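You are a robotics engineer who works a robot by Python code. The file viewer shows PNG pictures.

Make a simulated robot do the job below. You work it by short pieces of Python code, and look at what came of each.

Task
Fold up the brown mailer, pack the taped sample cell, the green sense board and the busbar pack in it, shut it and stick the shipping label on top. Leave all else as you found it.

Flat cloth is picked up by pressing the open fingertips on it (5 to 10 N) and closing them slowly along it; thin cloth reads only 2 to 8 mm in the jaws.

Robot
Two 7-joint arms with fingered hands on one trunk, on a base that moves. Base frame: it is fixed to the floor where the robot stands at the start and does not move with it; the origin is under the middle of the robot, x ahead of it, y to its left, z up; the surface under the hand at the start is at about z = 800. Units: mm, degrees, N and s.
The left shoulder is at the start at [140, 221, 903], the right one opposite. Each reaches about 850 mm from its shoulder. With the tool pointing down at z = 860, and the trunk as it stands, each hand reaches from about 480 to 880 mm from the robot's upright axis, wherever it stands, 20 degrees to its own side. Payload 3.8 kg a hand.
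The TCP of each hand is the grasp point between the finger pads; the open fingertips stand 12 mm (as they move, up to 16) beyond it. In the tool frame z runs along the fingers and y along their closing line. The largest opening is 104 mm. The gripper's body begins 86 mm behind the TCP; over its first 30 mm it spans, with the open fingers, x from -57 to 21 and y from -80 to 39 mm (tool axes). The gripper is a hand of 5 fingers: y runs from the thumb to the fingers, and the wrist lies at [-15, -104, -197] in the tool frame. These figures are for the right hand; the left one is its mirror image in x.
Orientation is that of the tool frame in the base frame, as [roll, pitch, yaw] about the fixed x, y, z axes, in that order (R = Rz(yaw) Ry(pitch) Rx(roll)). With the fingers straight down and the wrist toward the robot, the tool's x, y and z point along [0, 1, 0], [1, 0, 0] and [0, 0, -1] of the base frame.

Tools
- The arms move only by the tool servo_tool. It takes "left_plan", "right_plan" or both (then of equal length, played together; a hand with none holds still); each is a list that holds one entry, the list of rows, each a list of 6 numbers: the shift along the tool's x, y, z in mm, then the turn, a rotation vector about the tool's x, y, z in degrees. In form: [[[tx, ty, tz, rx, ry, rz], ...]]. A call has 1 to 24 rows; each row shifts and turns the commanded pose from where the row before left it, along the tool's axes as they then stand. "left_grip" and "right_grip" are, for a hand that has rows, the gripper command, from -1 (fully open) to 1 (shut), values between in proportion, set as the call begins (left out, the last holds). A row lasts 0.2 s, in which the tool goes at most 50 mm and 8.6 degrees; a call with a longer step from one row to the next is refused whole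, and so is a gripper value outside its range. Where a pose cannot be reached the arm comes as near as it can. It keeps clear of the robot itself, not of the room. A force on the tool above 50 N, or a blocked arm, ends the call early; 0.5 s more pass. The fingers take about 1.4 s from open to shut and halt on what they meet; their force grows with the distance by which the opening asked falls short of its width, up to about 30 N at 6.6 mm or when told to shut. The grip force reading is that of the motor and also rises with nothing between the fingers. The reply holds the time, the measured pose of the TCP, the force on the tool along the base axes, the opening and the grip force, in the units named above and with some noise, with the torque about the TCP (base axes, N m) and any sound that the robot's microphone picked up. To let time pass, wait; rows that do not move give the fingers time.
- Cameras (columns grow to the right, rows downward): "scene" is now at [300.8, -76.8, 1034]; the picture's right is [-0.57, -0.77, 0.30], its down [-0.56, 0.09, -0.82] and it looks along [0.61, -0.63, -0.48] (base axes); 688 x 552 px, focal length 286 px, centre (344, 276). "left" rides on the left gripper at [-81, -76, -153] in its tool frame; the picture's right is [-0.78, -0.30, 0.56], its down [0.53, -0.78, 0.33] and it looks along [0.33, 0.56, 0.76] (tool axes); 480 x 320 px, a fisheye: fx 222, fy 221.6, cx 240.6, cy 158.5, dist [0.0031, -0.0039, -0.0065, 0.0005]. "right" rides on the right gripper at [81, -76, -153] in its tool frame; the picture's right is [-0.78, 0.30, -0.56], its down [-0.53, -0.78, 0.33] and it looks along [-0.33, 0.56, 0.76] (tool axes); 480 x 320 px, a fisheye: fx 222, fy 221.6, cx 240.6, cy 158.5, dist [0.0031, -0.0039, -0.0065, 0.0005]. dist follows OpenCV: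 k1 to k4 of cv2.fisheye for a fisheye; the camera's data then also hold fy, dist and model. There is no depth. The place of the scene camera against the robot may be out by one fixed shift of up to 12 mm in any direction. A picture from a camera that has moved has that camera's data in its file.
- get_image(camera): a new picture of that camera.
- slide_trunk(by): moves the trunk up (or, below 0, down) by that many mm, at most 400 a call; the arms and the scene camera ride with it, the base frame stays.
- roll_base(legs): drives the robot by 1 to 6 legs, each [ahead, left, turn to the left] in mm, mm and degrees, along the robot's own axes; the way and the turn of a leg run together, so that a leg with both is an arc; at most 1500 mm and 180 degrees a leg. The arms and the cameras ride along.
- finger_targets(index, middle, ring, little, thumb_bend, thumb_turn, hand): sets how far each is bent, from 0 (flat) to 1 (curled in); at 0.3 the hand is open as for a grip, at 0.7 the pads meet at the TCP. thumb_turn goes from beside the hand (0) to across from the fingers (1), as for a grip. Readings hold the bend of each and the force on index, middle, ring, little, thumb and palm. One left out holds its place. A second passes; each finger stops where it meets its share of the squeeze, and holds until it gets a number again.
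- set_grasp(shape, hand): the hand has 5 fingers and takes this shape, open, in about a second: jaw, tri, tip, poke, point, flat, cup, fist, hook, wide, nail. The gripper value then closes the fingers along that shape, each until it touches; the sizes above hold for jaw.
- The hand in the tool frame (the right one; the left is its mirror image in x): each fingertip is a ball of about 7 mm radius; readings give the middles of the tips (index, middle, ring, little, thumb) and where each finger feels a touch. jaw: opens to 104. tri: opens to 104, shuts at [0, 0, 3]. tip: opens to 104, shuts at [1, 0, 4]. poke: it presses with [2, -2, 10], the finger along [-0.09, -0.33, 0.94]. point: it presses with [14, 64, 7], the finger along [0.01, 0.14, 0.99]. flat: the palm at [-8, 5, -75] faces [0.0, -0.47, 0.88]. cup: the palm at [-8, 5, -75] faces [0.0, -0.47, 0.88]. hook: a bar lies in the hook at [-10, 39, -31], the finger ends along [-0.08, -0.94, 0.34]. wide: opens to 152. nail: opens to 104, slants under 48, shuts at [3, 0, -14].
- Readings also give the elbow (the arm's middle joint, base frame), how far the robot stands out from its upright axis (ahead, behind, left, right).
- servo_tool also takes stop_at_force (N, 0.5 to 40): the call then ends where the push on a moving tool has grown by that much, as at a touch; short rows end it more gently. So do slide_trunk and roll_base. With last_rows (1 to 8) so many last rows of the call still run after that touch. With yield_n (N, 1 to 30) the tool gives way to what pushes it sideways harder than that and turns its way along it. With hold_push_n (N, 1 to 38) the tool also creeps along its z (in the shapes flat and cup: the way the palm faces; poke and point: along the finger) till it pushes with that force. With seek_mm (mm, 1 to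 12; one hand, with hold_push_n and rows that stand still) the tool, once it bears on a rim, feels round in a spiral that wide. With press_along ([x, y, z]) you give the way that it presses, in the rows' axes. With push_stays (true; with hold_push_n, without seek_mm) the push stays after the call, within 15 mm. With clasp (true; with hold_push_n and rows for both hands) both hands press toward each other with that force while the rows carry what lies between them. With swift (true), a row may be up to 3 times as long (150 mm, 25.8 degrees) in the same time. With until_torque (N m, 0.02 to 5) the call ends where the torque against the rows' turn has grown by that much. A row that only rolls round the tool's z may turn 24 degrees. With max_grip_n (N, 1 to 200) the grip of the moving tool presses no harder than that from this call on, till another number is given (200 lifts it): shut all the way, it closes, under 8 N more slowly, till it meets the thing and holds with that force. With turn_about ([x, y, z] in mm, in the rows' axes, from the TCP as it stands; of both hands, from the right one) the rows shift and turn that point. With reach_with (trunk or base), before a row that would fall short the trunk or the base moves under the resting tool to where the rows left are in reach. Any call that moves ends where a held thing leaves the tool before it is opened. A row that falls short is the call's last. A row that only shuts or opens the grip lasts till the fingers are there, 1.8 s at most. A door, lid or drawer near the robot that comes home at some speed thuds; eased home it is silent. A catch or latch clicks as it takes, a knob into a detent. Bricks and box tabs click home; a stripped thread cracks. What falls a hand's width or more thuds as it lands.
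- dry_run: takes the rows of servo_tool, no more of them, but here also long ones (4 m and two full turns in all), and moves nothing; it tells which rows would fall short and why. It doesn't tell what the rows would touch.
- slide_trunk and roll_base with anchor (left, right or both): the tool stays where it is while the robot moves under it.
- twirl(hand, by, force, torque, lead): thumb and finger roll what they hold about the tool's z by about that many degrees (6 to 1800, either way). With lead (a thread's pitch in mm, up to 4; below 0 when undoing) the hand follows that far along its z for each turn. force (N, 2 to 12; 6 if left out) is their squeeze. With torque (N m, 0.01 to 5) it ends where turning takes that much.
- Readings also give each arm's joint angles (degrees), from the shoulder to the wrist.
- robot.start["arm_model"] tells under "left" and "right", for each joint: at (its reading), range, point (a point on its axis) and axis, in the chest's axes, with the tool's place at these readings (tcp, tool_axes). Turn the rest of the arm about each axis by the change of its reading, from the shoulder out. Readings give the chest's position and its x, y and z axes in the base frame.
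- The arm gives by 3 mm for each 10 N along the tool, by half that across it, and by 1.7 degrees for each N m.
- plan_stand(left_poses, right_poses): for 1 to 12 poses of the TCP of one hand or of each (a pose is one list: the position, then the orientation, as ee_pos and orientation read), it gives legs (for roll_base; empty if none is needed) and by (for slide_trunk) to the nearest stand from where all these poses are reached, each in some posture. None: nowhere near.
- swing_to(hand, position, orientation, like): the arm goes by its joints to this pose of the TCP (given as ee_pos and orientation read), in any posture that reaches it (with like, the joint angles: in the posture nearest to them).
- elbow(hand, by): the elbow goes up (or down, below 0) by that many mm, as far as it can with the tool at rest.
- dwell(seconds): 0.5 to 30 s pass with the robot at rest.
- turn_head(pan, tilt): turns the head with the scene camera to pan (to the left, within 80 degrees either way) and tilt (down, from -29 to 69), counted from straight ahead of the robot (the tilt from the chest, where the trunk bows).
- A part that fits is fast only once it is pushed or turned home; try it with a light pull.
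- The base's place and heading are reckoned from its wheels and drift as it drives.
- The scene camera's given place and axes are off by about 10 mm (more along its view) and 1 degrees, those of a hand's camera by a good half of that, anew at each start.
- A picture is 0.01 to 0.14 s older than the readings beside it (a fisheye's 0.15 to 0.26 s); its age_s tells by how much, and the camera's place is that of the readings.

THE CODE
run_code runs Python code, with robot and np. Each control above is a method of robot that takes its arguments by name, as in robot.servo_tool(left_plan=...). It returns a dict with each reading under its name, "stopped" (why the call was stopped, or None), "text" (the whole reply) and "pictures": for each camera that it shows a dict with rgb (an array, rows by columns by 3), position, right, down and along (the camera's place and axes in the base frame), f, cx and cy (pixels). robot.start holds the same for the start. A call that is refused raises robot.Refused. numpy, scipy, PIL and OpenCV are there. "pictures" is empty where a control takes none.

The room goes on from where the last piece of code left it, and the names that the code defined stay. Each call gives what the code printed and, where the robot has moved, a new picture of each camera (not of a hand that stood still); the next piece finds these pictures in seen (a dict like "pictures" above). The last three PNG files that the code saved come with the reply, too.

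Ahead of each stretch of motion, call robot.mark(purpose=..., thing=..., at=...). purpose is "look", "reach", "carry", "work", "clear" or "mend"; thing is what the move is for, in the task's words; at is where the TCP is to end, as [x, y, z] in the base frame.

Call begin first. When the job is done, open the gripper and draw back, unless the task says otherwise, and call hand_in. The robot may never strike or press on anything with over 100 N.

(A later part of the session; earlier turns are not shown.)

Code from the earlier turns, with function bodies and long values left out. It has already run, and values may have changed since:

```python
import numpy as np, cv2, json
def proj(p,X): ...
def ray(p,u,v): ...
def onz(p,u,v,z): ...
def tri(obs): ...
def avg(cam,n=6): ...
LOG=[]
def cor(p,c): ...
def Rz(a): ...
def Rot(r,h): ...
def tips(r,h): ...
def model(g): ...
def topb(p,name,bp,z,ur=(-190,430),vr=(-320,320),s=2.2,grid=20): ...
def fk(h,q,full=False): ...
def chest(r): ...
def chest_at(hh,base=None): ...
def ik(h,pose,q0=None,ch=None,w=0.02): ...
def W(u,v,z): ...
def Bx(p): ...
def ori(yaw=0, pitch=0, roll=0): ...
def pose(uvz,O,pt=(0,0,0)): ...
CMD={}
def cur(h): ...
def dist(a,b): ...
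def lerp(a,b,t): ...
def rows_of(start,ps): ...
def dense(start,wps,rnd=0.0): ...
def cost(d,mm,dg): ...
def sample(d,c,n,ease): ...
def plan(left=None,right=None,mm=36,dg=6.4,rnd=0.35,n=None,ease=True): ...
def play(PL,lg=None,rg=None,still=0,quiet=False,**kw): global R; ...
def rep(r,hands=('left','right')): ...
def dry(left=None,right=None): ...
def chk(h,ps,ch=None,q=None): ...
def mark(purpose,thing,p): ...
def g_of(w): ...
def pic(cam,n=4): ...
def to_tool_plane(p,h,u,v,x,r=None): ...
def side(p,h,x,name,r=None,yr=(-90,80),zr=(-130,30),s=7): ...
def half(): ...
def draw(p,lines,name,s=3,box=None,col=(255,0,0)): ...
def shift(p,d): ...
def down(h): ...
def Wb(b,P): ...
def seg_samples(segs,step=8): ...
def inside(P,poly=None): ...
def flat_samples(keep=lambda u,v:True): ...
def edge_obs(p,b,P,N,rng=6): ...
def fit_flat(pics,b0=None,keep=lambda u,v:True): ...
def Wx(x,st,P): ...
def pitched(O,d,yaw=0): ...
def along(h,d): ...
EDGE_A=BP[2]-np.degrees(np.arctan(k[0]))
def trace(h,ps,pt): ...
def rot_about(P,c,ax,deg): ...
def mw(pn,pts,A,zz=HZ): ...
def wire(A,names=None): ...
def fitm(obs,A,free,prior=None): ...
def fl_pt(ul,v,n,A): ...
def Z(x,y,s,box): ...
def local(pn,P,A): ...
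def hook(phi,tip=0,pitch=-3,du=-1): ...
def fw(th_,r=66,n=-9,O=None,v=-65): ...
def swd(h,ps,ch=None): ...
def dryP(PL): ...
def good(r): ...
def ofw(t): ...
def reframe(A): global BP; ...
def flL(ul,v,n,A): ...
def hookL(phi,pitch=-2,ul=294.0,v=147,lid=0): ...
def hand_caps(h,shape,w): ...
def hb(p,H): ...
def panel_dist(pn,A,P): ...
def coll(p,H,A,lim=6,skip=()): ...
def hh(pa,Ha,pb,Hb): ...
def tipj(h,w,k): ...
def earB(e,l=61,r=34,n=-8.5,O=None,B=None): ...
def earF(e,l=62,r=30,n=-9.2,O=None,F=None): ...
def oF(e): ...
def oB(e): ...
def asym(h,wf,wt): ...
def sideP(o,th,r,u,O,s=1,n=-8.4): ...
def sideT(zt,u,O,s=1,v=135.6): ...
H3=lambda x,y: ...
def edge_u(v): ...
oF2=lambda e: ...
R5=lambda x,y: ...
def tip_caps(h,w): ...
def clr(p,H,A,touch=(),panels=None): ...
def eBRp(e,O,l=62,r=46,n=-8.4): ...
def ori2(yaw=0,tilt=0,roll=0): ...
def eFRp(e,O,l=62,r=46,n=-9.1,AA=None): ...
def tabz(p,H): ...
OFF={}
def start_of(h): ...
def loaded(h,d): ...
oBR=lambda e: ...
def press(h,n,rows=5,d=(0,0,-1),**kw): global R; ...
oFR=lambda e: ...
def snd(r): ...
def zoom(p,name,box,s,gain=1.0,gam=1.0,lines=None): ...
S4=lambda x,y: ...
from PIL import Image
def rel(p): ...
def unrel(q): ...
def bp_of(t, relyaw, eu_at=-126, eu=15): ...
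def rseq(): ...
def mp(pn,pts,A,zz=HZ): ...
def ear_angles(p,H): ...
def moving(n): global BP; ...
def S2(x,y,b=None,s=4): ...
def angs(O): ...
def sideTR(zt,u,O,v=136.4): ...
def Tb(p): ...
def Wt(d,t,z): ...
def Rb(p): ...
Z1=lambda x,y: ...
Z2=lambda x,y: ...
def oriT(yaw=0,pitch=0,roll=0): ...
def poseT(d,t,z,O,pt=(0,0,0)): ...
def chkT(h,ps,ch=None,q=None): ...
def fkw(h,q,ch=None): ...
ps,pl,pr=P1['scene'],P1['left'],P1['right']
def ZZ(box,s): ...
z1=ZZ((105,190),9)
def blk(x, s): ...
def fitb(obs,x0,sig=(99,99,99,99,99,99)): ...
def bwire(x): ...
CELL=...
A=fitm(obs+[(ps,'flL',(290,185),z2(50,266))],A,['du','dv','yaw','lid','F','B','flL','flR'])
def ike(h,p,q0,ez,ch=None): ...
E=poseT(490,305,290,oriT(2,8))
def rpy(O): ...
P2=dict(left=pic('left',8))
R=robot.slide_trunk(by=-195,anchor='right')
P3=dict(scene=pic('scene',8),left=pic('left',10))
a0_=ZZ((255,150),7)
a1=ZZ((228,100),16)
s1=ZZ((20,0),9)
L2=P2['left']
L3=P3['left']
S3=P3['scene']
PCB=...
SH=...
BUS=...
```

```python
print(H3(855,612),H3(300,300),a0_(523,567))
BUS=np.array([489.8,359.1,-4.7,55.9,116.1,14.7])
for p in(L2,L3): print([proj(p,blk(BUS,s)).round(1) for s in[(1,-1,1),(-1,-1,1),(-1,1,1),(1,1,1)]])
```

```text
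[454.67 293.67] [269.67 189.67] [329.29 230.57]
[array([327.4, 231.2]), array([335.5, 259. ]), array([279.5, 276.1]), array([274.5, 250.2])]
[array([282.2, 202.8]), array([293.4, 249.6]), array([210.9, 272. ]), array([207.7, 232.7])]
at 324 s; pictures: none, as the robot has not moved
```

```python
b3=(0,0,480,320)
BUS=fitb([(L2,(1,-1,1),a0_(523,567)),(L2,(-1,-1,1),a0_(578,762)),(L2,(-1,1,1),a0_(166,878)),(L2,(1,1,1),a0_(133,700)),(L3,(1,-1,1),H3(855,612)),(L3,(-1,-1,1),H3(887,755)),(L3,(-1,-1,0),H3(901,750))],BUS,(99,99,99,99,99,2))
fitb([(S3,(1,-1,1),s1(797,413)),(S3,(-1,-1,1),s1(670,630)),(S3,(-1,-1,0),s1(745,728)),(S3,(1,-1,0),s1(865,515))],BUS,(99,99,1,99,.1,99))
print('disp corner',Tb(tri([(L2,*a0_(358,905)),(L3,*H3(680,846)),(ps,*z1(635,388))])[0]).round(1),Tb(onz(L2,*a0_(455,900),800)).round(1),Tb(onz(L3,*H3(805,846),800)).round(1))
# fingertip reprojection check of the left camera
tp=tips(R,'left');draw(L3,[[t_,t_+[0,0,.5]] for t_ in tp]+bwire(SH)+bwire(PCB)+bwire(BUS),'l.png',8,(170,95,340,285))
q=chkT('left',[poseT(626,302,-8,oriT(2))])
for ez in(120,150,180,210):
    q=ike('left',poseT(626,302,-8,oriT(2)),q,ez);chkT('left',[poseT(626,302,-8,oriT(2))],None,q)
```

```text
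[490.4 358.9  -6.1  54.8 120.7  14.1] res [-0.1, 0.8, -0.7, 0.4, -0.2, 0.2, 0.3, 0.2, 0.4, -0.7, -0.2, -1.9, 0.2, 0.9]
[493.3 364.   -6.   56.4 120.7  14.7] res [0.1, 0.1, -0.0, -0.1, -0.1, 0.1, -0.0, -0.0]
disp corner [436.1 348.7  75. ] [436.3 347.3   0. ] [435.9 349.6   0. ]
left err 0.0 [ 95.  25. -34.  38.  37. -68.   7.] elb [198. 320. 128.] wr [521. 313. 189.] sw 606
left err 0.0 [ 93.  22. -22.  38.  27. -70.   4.] elb [199. 307. 120.] wr [521. 313. 189.] sw 606
left err 0.0 [101.  31. -58.  38.  56. -63.  12.] elb [195. 337. 150.] wr [521. 313. 189.] sw 606
left err 0.0 [111.  33. -87.  38.  78. -56.  15.] elb [194. 345. 180.] wr [521. 313. 189.] sw 606
left err 0.0 [ 120.   32. -115.   38.  102.  -48.   15.] elb [194. 340. 210.] wr [521. 313. 189.] sw 606
at 324 s; pictures: l.png
```

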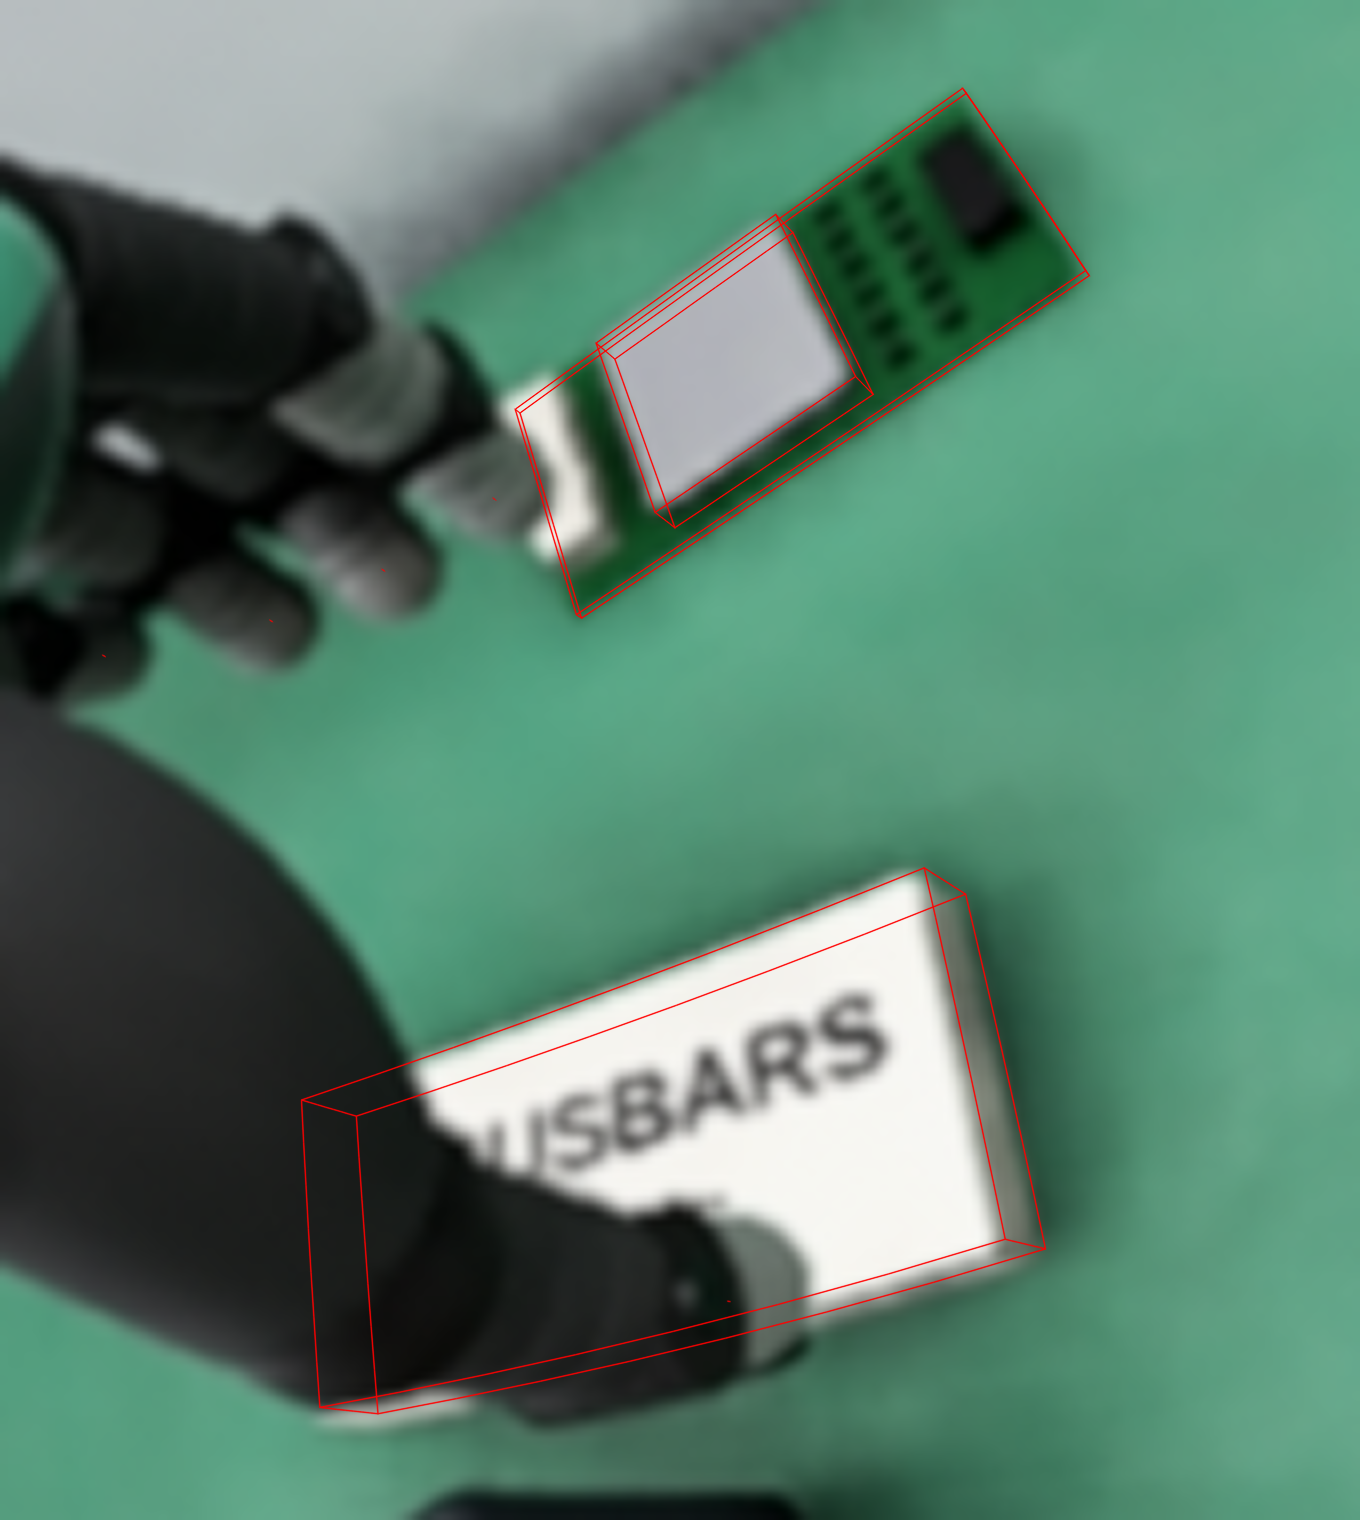

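```python
def cellpt(a,b,z): return Wt(CELL[0],CELL[1],z)+Rz(EDGE_A+CELL[2])@np.array([a,b,0.])
OC=oriT(90+CELL[2],0,-8);OBd=oriT(2)
Rw=[(cellpt(-8,0,72),OC),(cellpt(-3,-2.5,17.5),OC)]
Lw=[poseT(600,302,72,oriT(2,3)),poseT(626,301,24,OBd)]
PL=plan(Lw,Rw,mm=17,dg=4,rnd=0.4)
if dryP(PL):
    mark('reach','taped sample cell',Rw[-1])
    r=play(PL,lg=g_of(68),rg=1-2*116/152,still=1);snd(r)
    print(Tb(r['left_ee_pos']).round(1),Tb(r['left_elbow']).round(),Tb(r['right_ee_pos']).round(1),Tb(r['right_elbow']).round(),r['left_fingertips'],r['right_fingertips'])
    pl=pic('left',8);pr=pic('right');draw(pl,bwire(SH)+bwire(PCB),'l.png',8,(170,100,340,290));draw(pr,bwire(CELL),'r.png',3)
```

```text
10 rows; every row is in reach
left shoulder-wrist 468 607; right shoulder-wrist 499 571; 
left err [1.5 0.4]; right err [13.8  3.3]; 
t 327.6 stopped: None
left uvz [322.5 337.   23.4] F [-0.1 -0.3  0.1] T [-0.03, -0.02, 0.01] w 68.0 ff [0.0, 0.0, 0.0, 0.1, 0.0, 0.0] q [99, 24, -35, 35, 37, -70, 6] elb [-103.  319.  147.]
   index [364.4 335.5  18.8] mid [362.9 352.8  19.8] thumb [280.1 332.1  20.4]
right uvz [ 107.2 -363.8   28.9] F [-2.6  7.7 23.5] T [1.66, -0.13, 0.12] w 117.0 ff [7.4, 16.0, 0.1, 0.0, 0.0, 0.0] q [90, 48, -39, 57, 100, -107, -94] elb [-198. -425.  123.]
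   index [  89.8 -301.1   32.1] mid [ 106.4 -293.8   34.7] thumb [ 118.5 -428.3   28.2]
  * right_touch [[9.0, 69.1, 3.6], [-6.9, 72.4, 7.1], None, None, None]
  * left joints allow a turn about the tool's z of [10.0, -40.0]
  * right joints allow a turn about the tool's z of [260.0, -70.0]
  * stops so far 1, the hardest at 56 N
SOUND: []
[627.3 301.5  23.4] [202. 313. 147.] [ 363.  -382.4   28.9] [  55. -422.  123.] [[-6.1, 41.5, 4.8], [11.2, 41.9, 3.7], [26.8, 41.7, 0.3], [42.1, 42.7, -12.5], [-0.2, -42.6, 2.9]] [[6.5, 64.8, -0.8], [-11.3, 69.3, -0.4], [-27.0, 65.5, -3.3], [-42.8, 63.3, -22.3], [-0.6, -65.4, -2.7]]
at 328 s; pictures: scene, right, left, l.png, r.png
```

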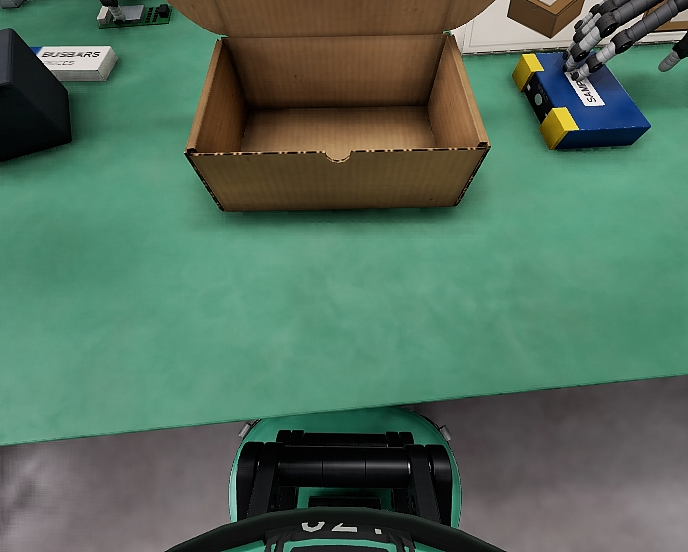

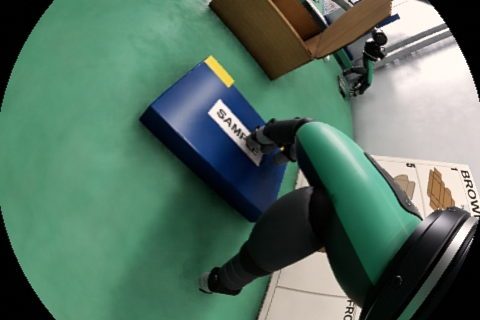

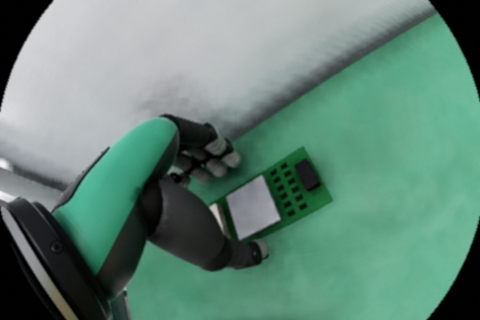

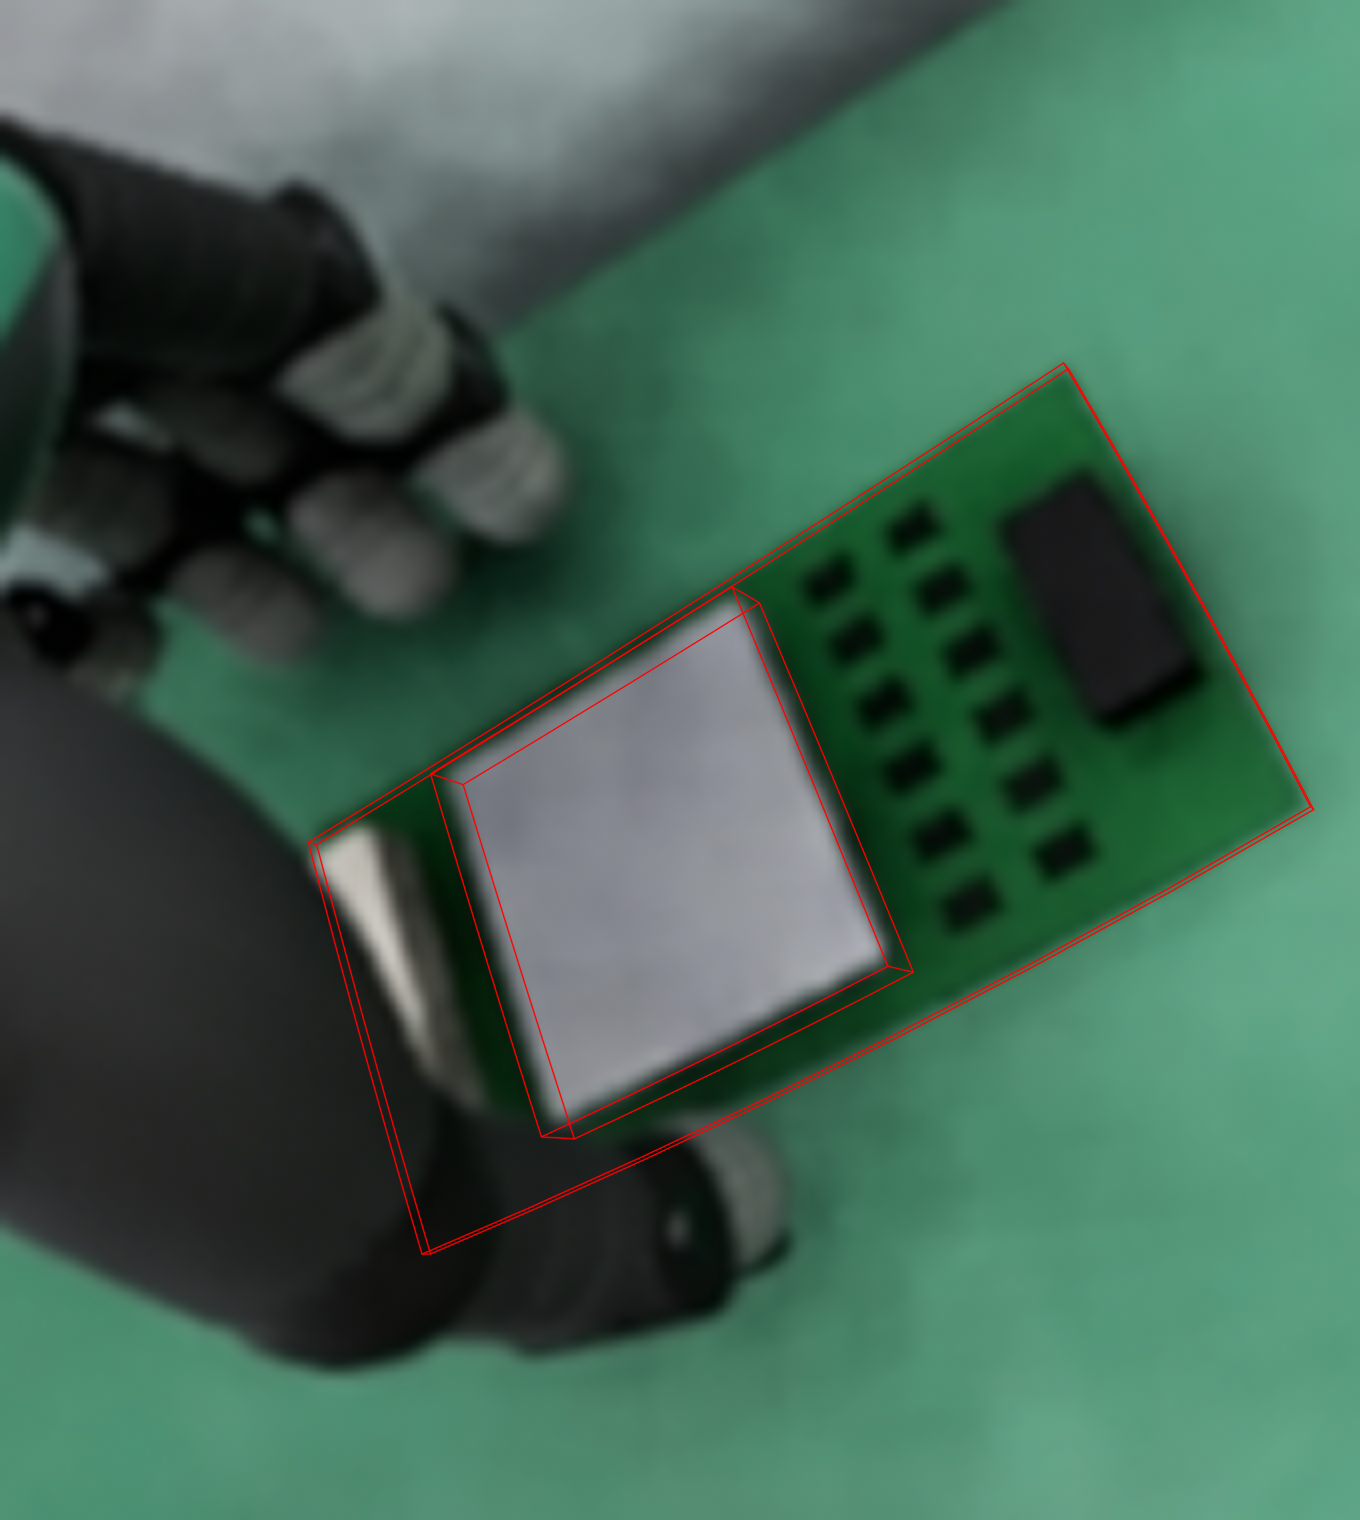

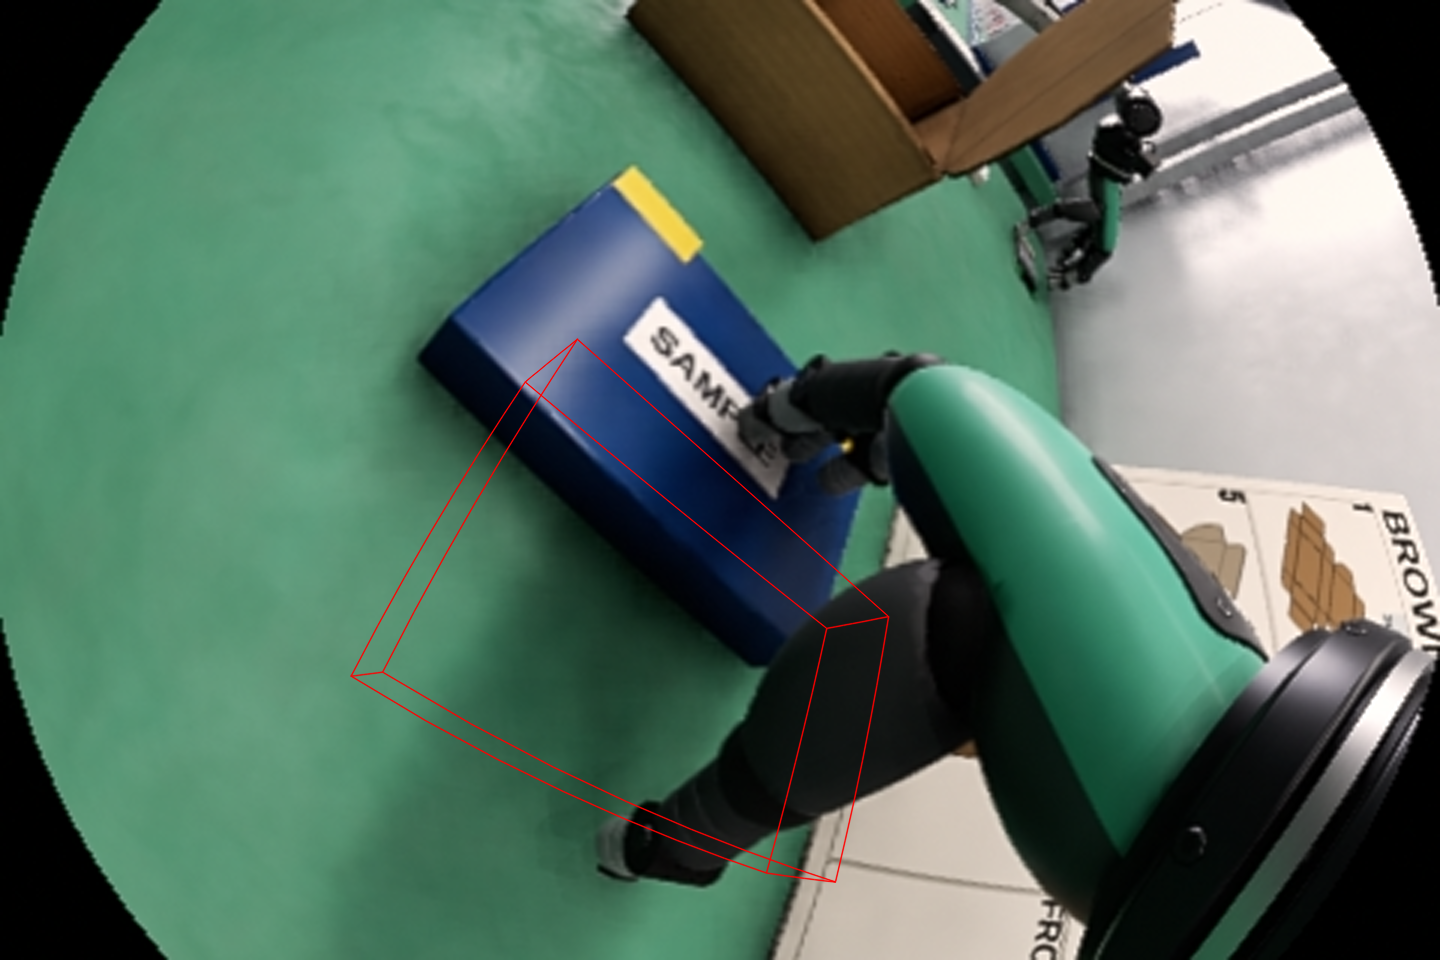

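```python
ps=pic('scene',8)
bb=(440,0,688,190)
i1=draw(P3['scene'],bwire(CELL),None,3,bb);i2=draw(ps,bwire(CELL),None,3,bb)
Image.fromarray(np.concatenate([i1,i2],1)).save('w.png')
zoom(ps,'z.png',(500,20,688,170),7,1.1,0.9)
print(R['text'][-900:]);print(LOG[-2]['text'][-500:]);print(R['robot x, y, heading'],LOG[-2]['robot x, y, heading'],R['trunk travel left (down, up)'])
```

```text
ht_width: 117.0
right_gripper_force: 0.1
right_shape: wide
right_bend: [0.27, 0.25, 0.26, 0.23, 0.09, 0.97]
right_finger forces: [7.4, 16.0, 0.1, 0.0, 0.0, 0.0]
right_fingertips: [[6.5, 64.8, -0.8], [-11.3, 69.3, -0.4], [-27.0, 65.5, -3.3], [-42.8, 63.3, -22.3], [-0.6, -65.4, -2.7]]
right_touch: [[9.0, 69.1, 3.6], [-6.9, 72.4, 7.1], -, -, -]
right_joint angles: [89.7, 47.5, -39.0, 56.6, 100.5, -107.3, -93.5]
right_elbow: [193.3, -901.2, 923.3]
left joints allow a turn about the tool's z of: [10.0, -40.0]
right joints allow a turn about the tool's z of: [260.0, -70.0]
trunk travel left (down, up): [-82.0, 374.0]
robot x, y, heading: [-9.9, -412.7, -14.0]
stands out: [876.0, 338.0, 426.0, 520.0]
chest position: [57.2, -431.2, 993.2]
chest axes: [[0.9072, -0.2294, -0.3527], [0.2443, 0.9697, -0.0022], [0.3425, -0.0841, 0.9357]]
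head pan, tilt: [0.1, 45.1]
stops so far: 1, the hardest at 56 N
 -13.8], [-27.1, 83.4, -16.7], [-46.5, 76.3, -37.5], [0.9, -84.6, -14.8]]
right_joint angles: [79.2, 50.0, -16.2, 87.4, 101.1, -115.6, -67.1]
right_elbow: [161.8, -912.8, 904.5]
trunk travel left (down, up): [-82.0, 374.0]
robot x, y, heading: [-10.0, -412.8, -14.1]
stands out: [735.0, 338.0, 516.0, 510.0]
chest position: [60.1, -432.9, 992.5]
chest axes: [[0.9063, -0.2286, -0.3555], [0.2446, 0.9696, 0.0], [0.3447, -0.087, 0.9347]]
head pan, tilt: [0.1, 45.1]
stops so far: 1, the hardest at 56 N
[-9.9, -412.7, -14.0] [-10.0, -412.8, -14.1] [-82.0, 374.0]
at 328 s; pictures: w.png, z.png
```

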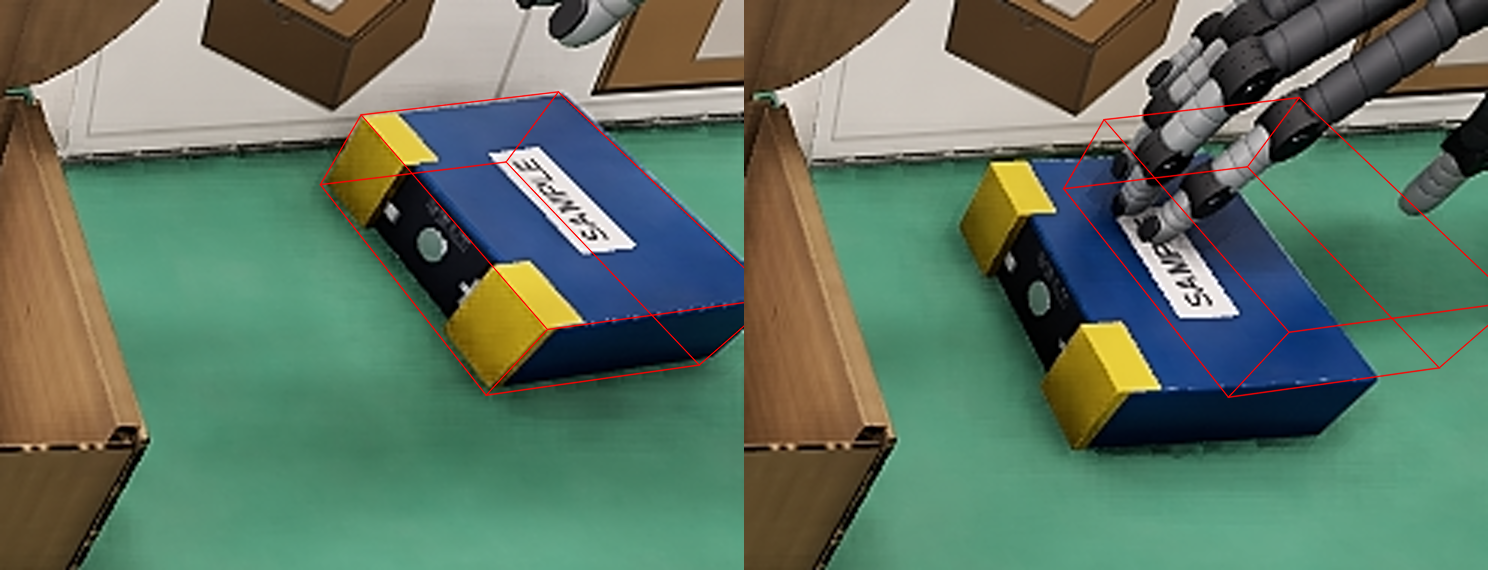

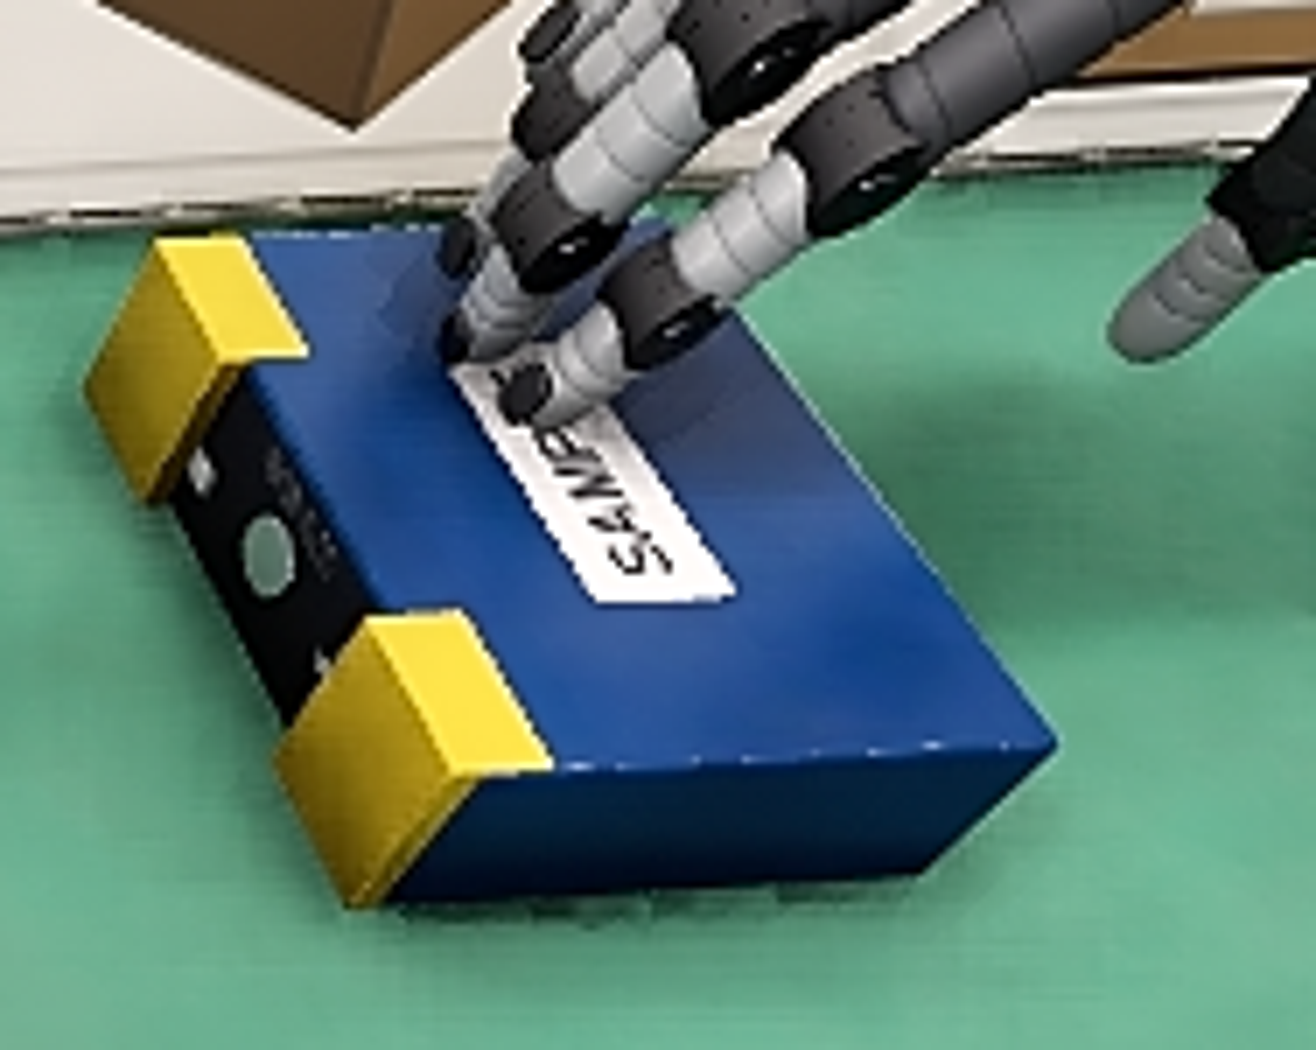

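```python
zc=ZZ((500,20),7);CELL0=CELL.copy()
CELL=fitb([(ps,(-1,-1,1),zc(1058,744)),(ps,(-1,-1,0),zc(922,872)),(ps,(-1,1,1),zc(457,776)),(ps,(-1,1,0),zc(348,908)),(ps,(1,1,1),zc(157,238)),(ps,(1,1,0),zc(83,388)),
(pr,(-1,-1,1),H3(453,316)),(pr,(-1,-1,0),H3(417,358)),(pr,(-1,1,1),H3(633,166)),(pr,(1,-1,0),H3(752,665))],[345,-310,0,148.4,98.3,28],(99,99,99,1,1,1))
draw(pr,bwire(CELL),'r.png',3);draw(ps,bwire(CELL)+wire(A,['base','F','oR','flR']),'w.png',3,(300,0,688,230))
print(Bx(blk(CELL,(1,1,0))).round(),Bx(blk(CELL,(-1,1,0))).round())
OC=oriT(90+CELL[2],0,-8);g=(cellpt(-3,-2.5,17.5),OC);HW=hand_caps('right','jaw',104);print(coll(g,HW,A,40));chkT('right',[g])
```

```text
[ 336.  -318.4   -1.4  147.8   98.9   27.9] res [-0.3, 0.2, -3.0, 2.2, 0.6, 0.3, 0.1, 1.5, 0.2, 0.2, -0.2, 0.7, 0.6, -0.9, -0.5, 1.3, 0.1, 0.5, 0.9, 3.1]
[ 147. -249.    0.] [  -0. -256.    0.]
table-indexT:6
right err 0.0 [ 79.  55. -37.  83. 103. -95. -74.] elb [   9. -445.  104.] wr [ 318. -425.  215.] sw 504
at 328 s; pictures: r.png, w.png
```

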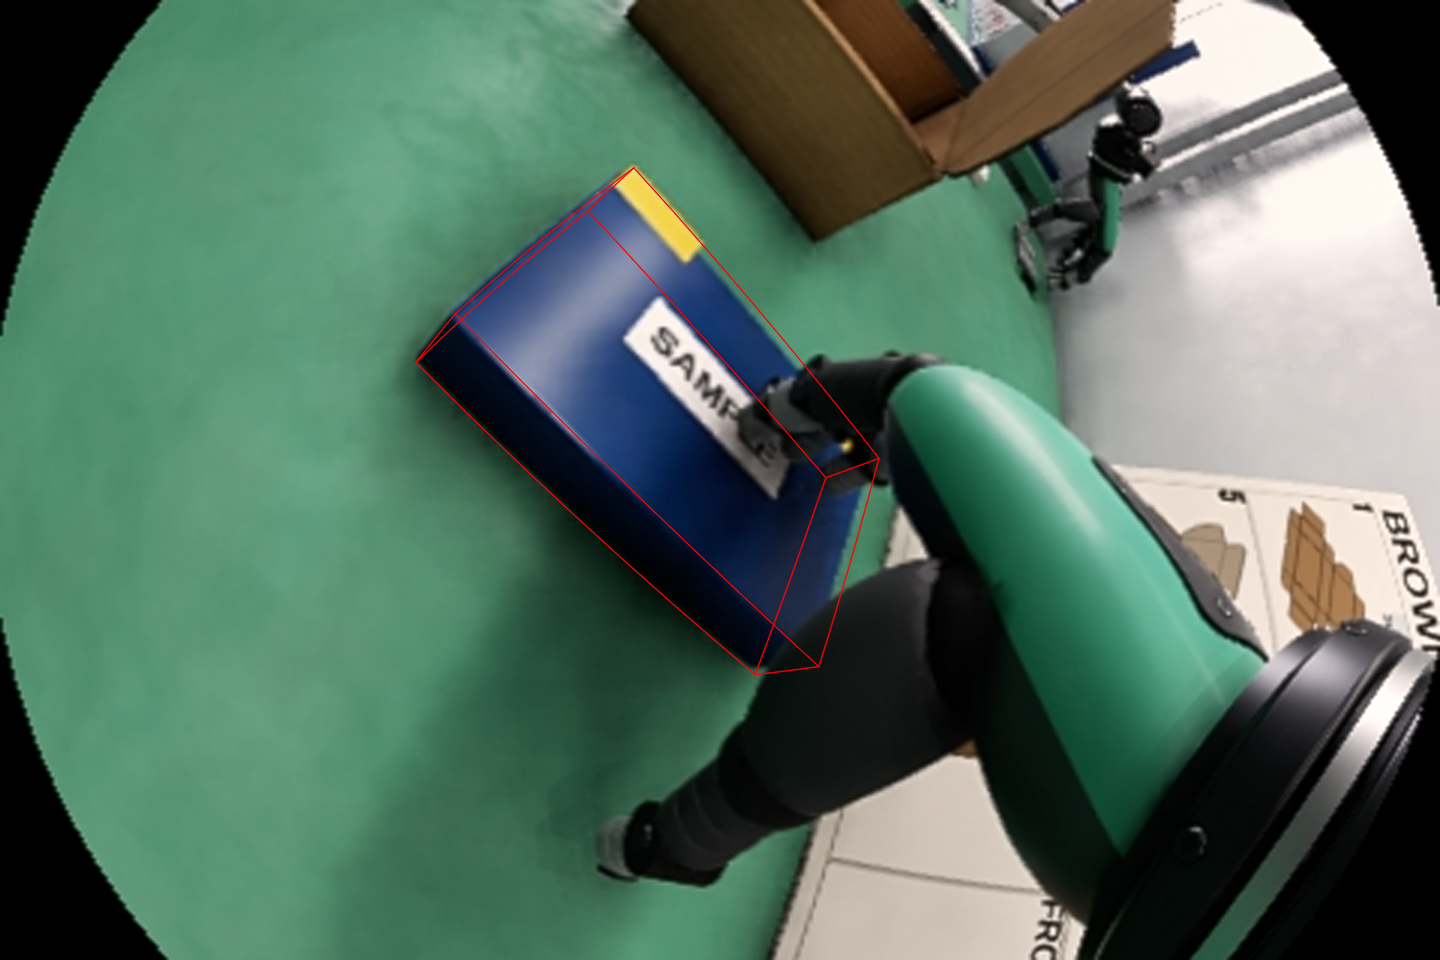

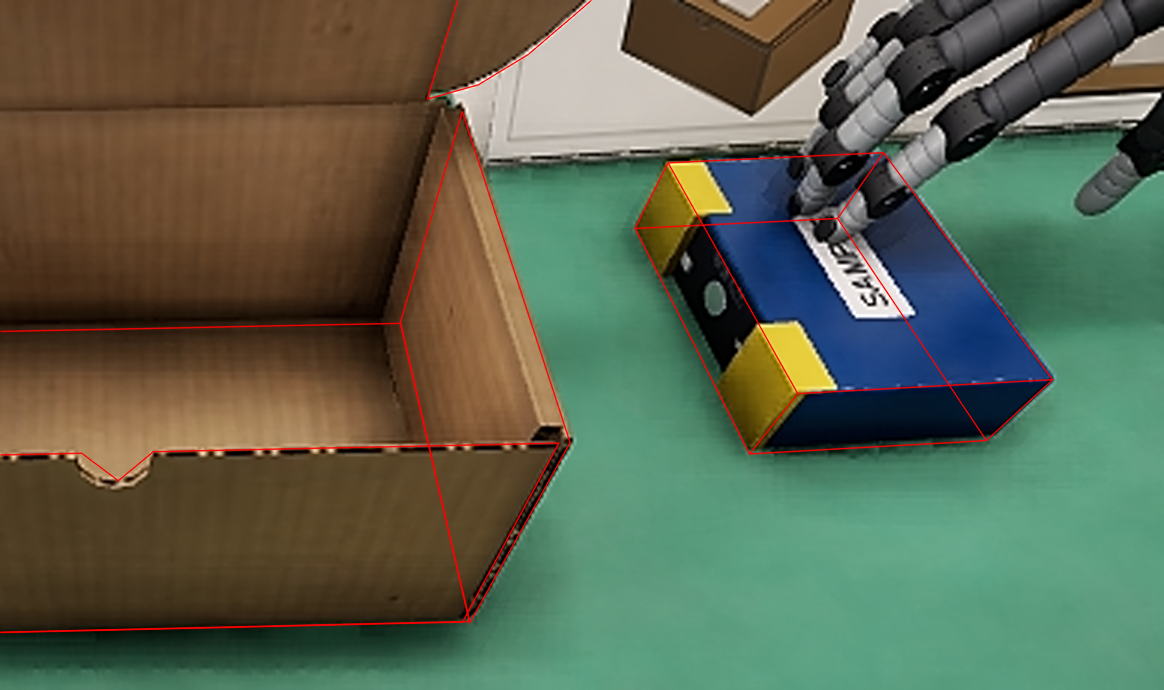

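```python
def start_of(h):
    c=cur(h)
    if h in OFF and OFF[h][0] is R:
        o=OFF[h][1]
        if isinstance(o,tuple) and np.shape(o[1])==(3,3): return o
        return (c[0]+np.array(o,float),c[1])
    return c
c0=PL['right'][-1];OFF['right']=(R,c0)
hov=(cellpt(-3,-2.5,48),OC)
PL=plan(right=[(c0[0]+[0,0,42],c0[1]),(cellpt(-2,-14,60),OC),hov],mm=17,dg=4,rnd=0.35)
print([Tb(p[0]).round() for p in PL['right']])
if dryP(PL):
    mark('mend','taped sample cell',hov)
    r=play(PL);snd(r);print(Tb(r['right_ee_pos']).round(1),Tb(r['right_elbow']).round())
    ps=pic('scene');pr=pic('right');draw(pr,bwire(CELL),'r.png',3);draw(ps,bwire(CELL),'w.png',3,(300,0,688,230))
```

```text
[array([ 364., -390.,   30.]), array([ 364., -390.,   45.]), array([ 358., -379.,   58.]), array([ 348., -361.,   60.]), array([ 339., -343.,   60.]), array([ 334., -329.,   57.]), array([ 333., -321.,   48.])]
7 rows; every row is in reach
right shoulder-wrist 507 577; 
right err [2.2 0.2]; 
t 329.4 stopped: None
right uvz [  72.9 -304.8   45.8] F [0.2 0.2 0.1] T [0.0, 0.02, -0.03] w 116.4 ff [0.0, 0.1, 0.0, 0.1, 0.1, 0.0] q [82, 55, -37, 84, 104, -98, -71] elb [-235. -451.  113.]
   index [  63.4 -241.5   45.8] mid [  80.3 -239.2   45.8] thumb [  76.1 -370.1   47.9]
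  * right joints allow a turn about the tool's z of [230.0, -100.0]
  * stops so far 1, the hardest at 56 N
SOUND: []
[ 332.9 -321.1   45.8] [  15. -445.  113.]
at 329 s; pictures: scene, right, r.png, w.png
```

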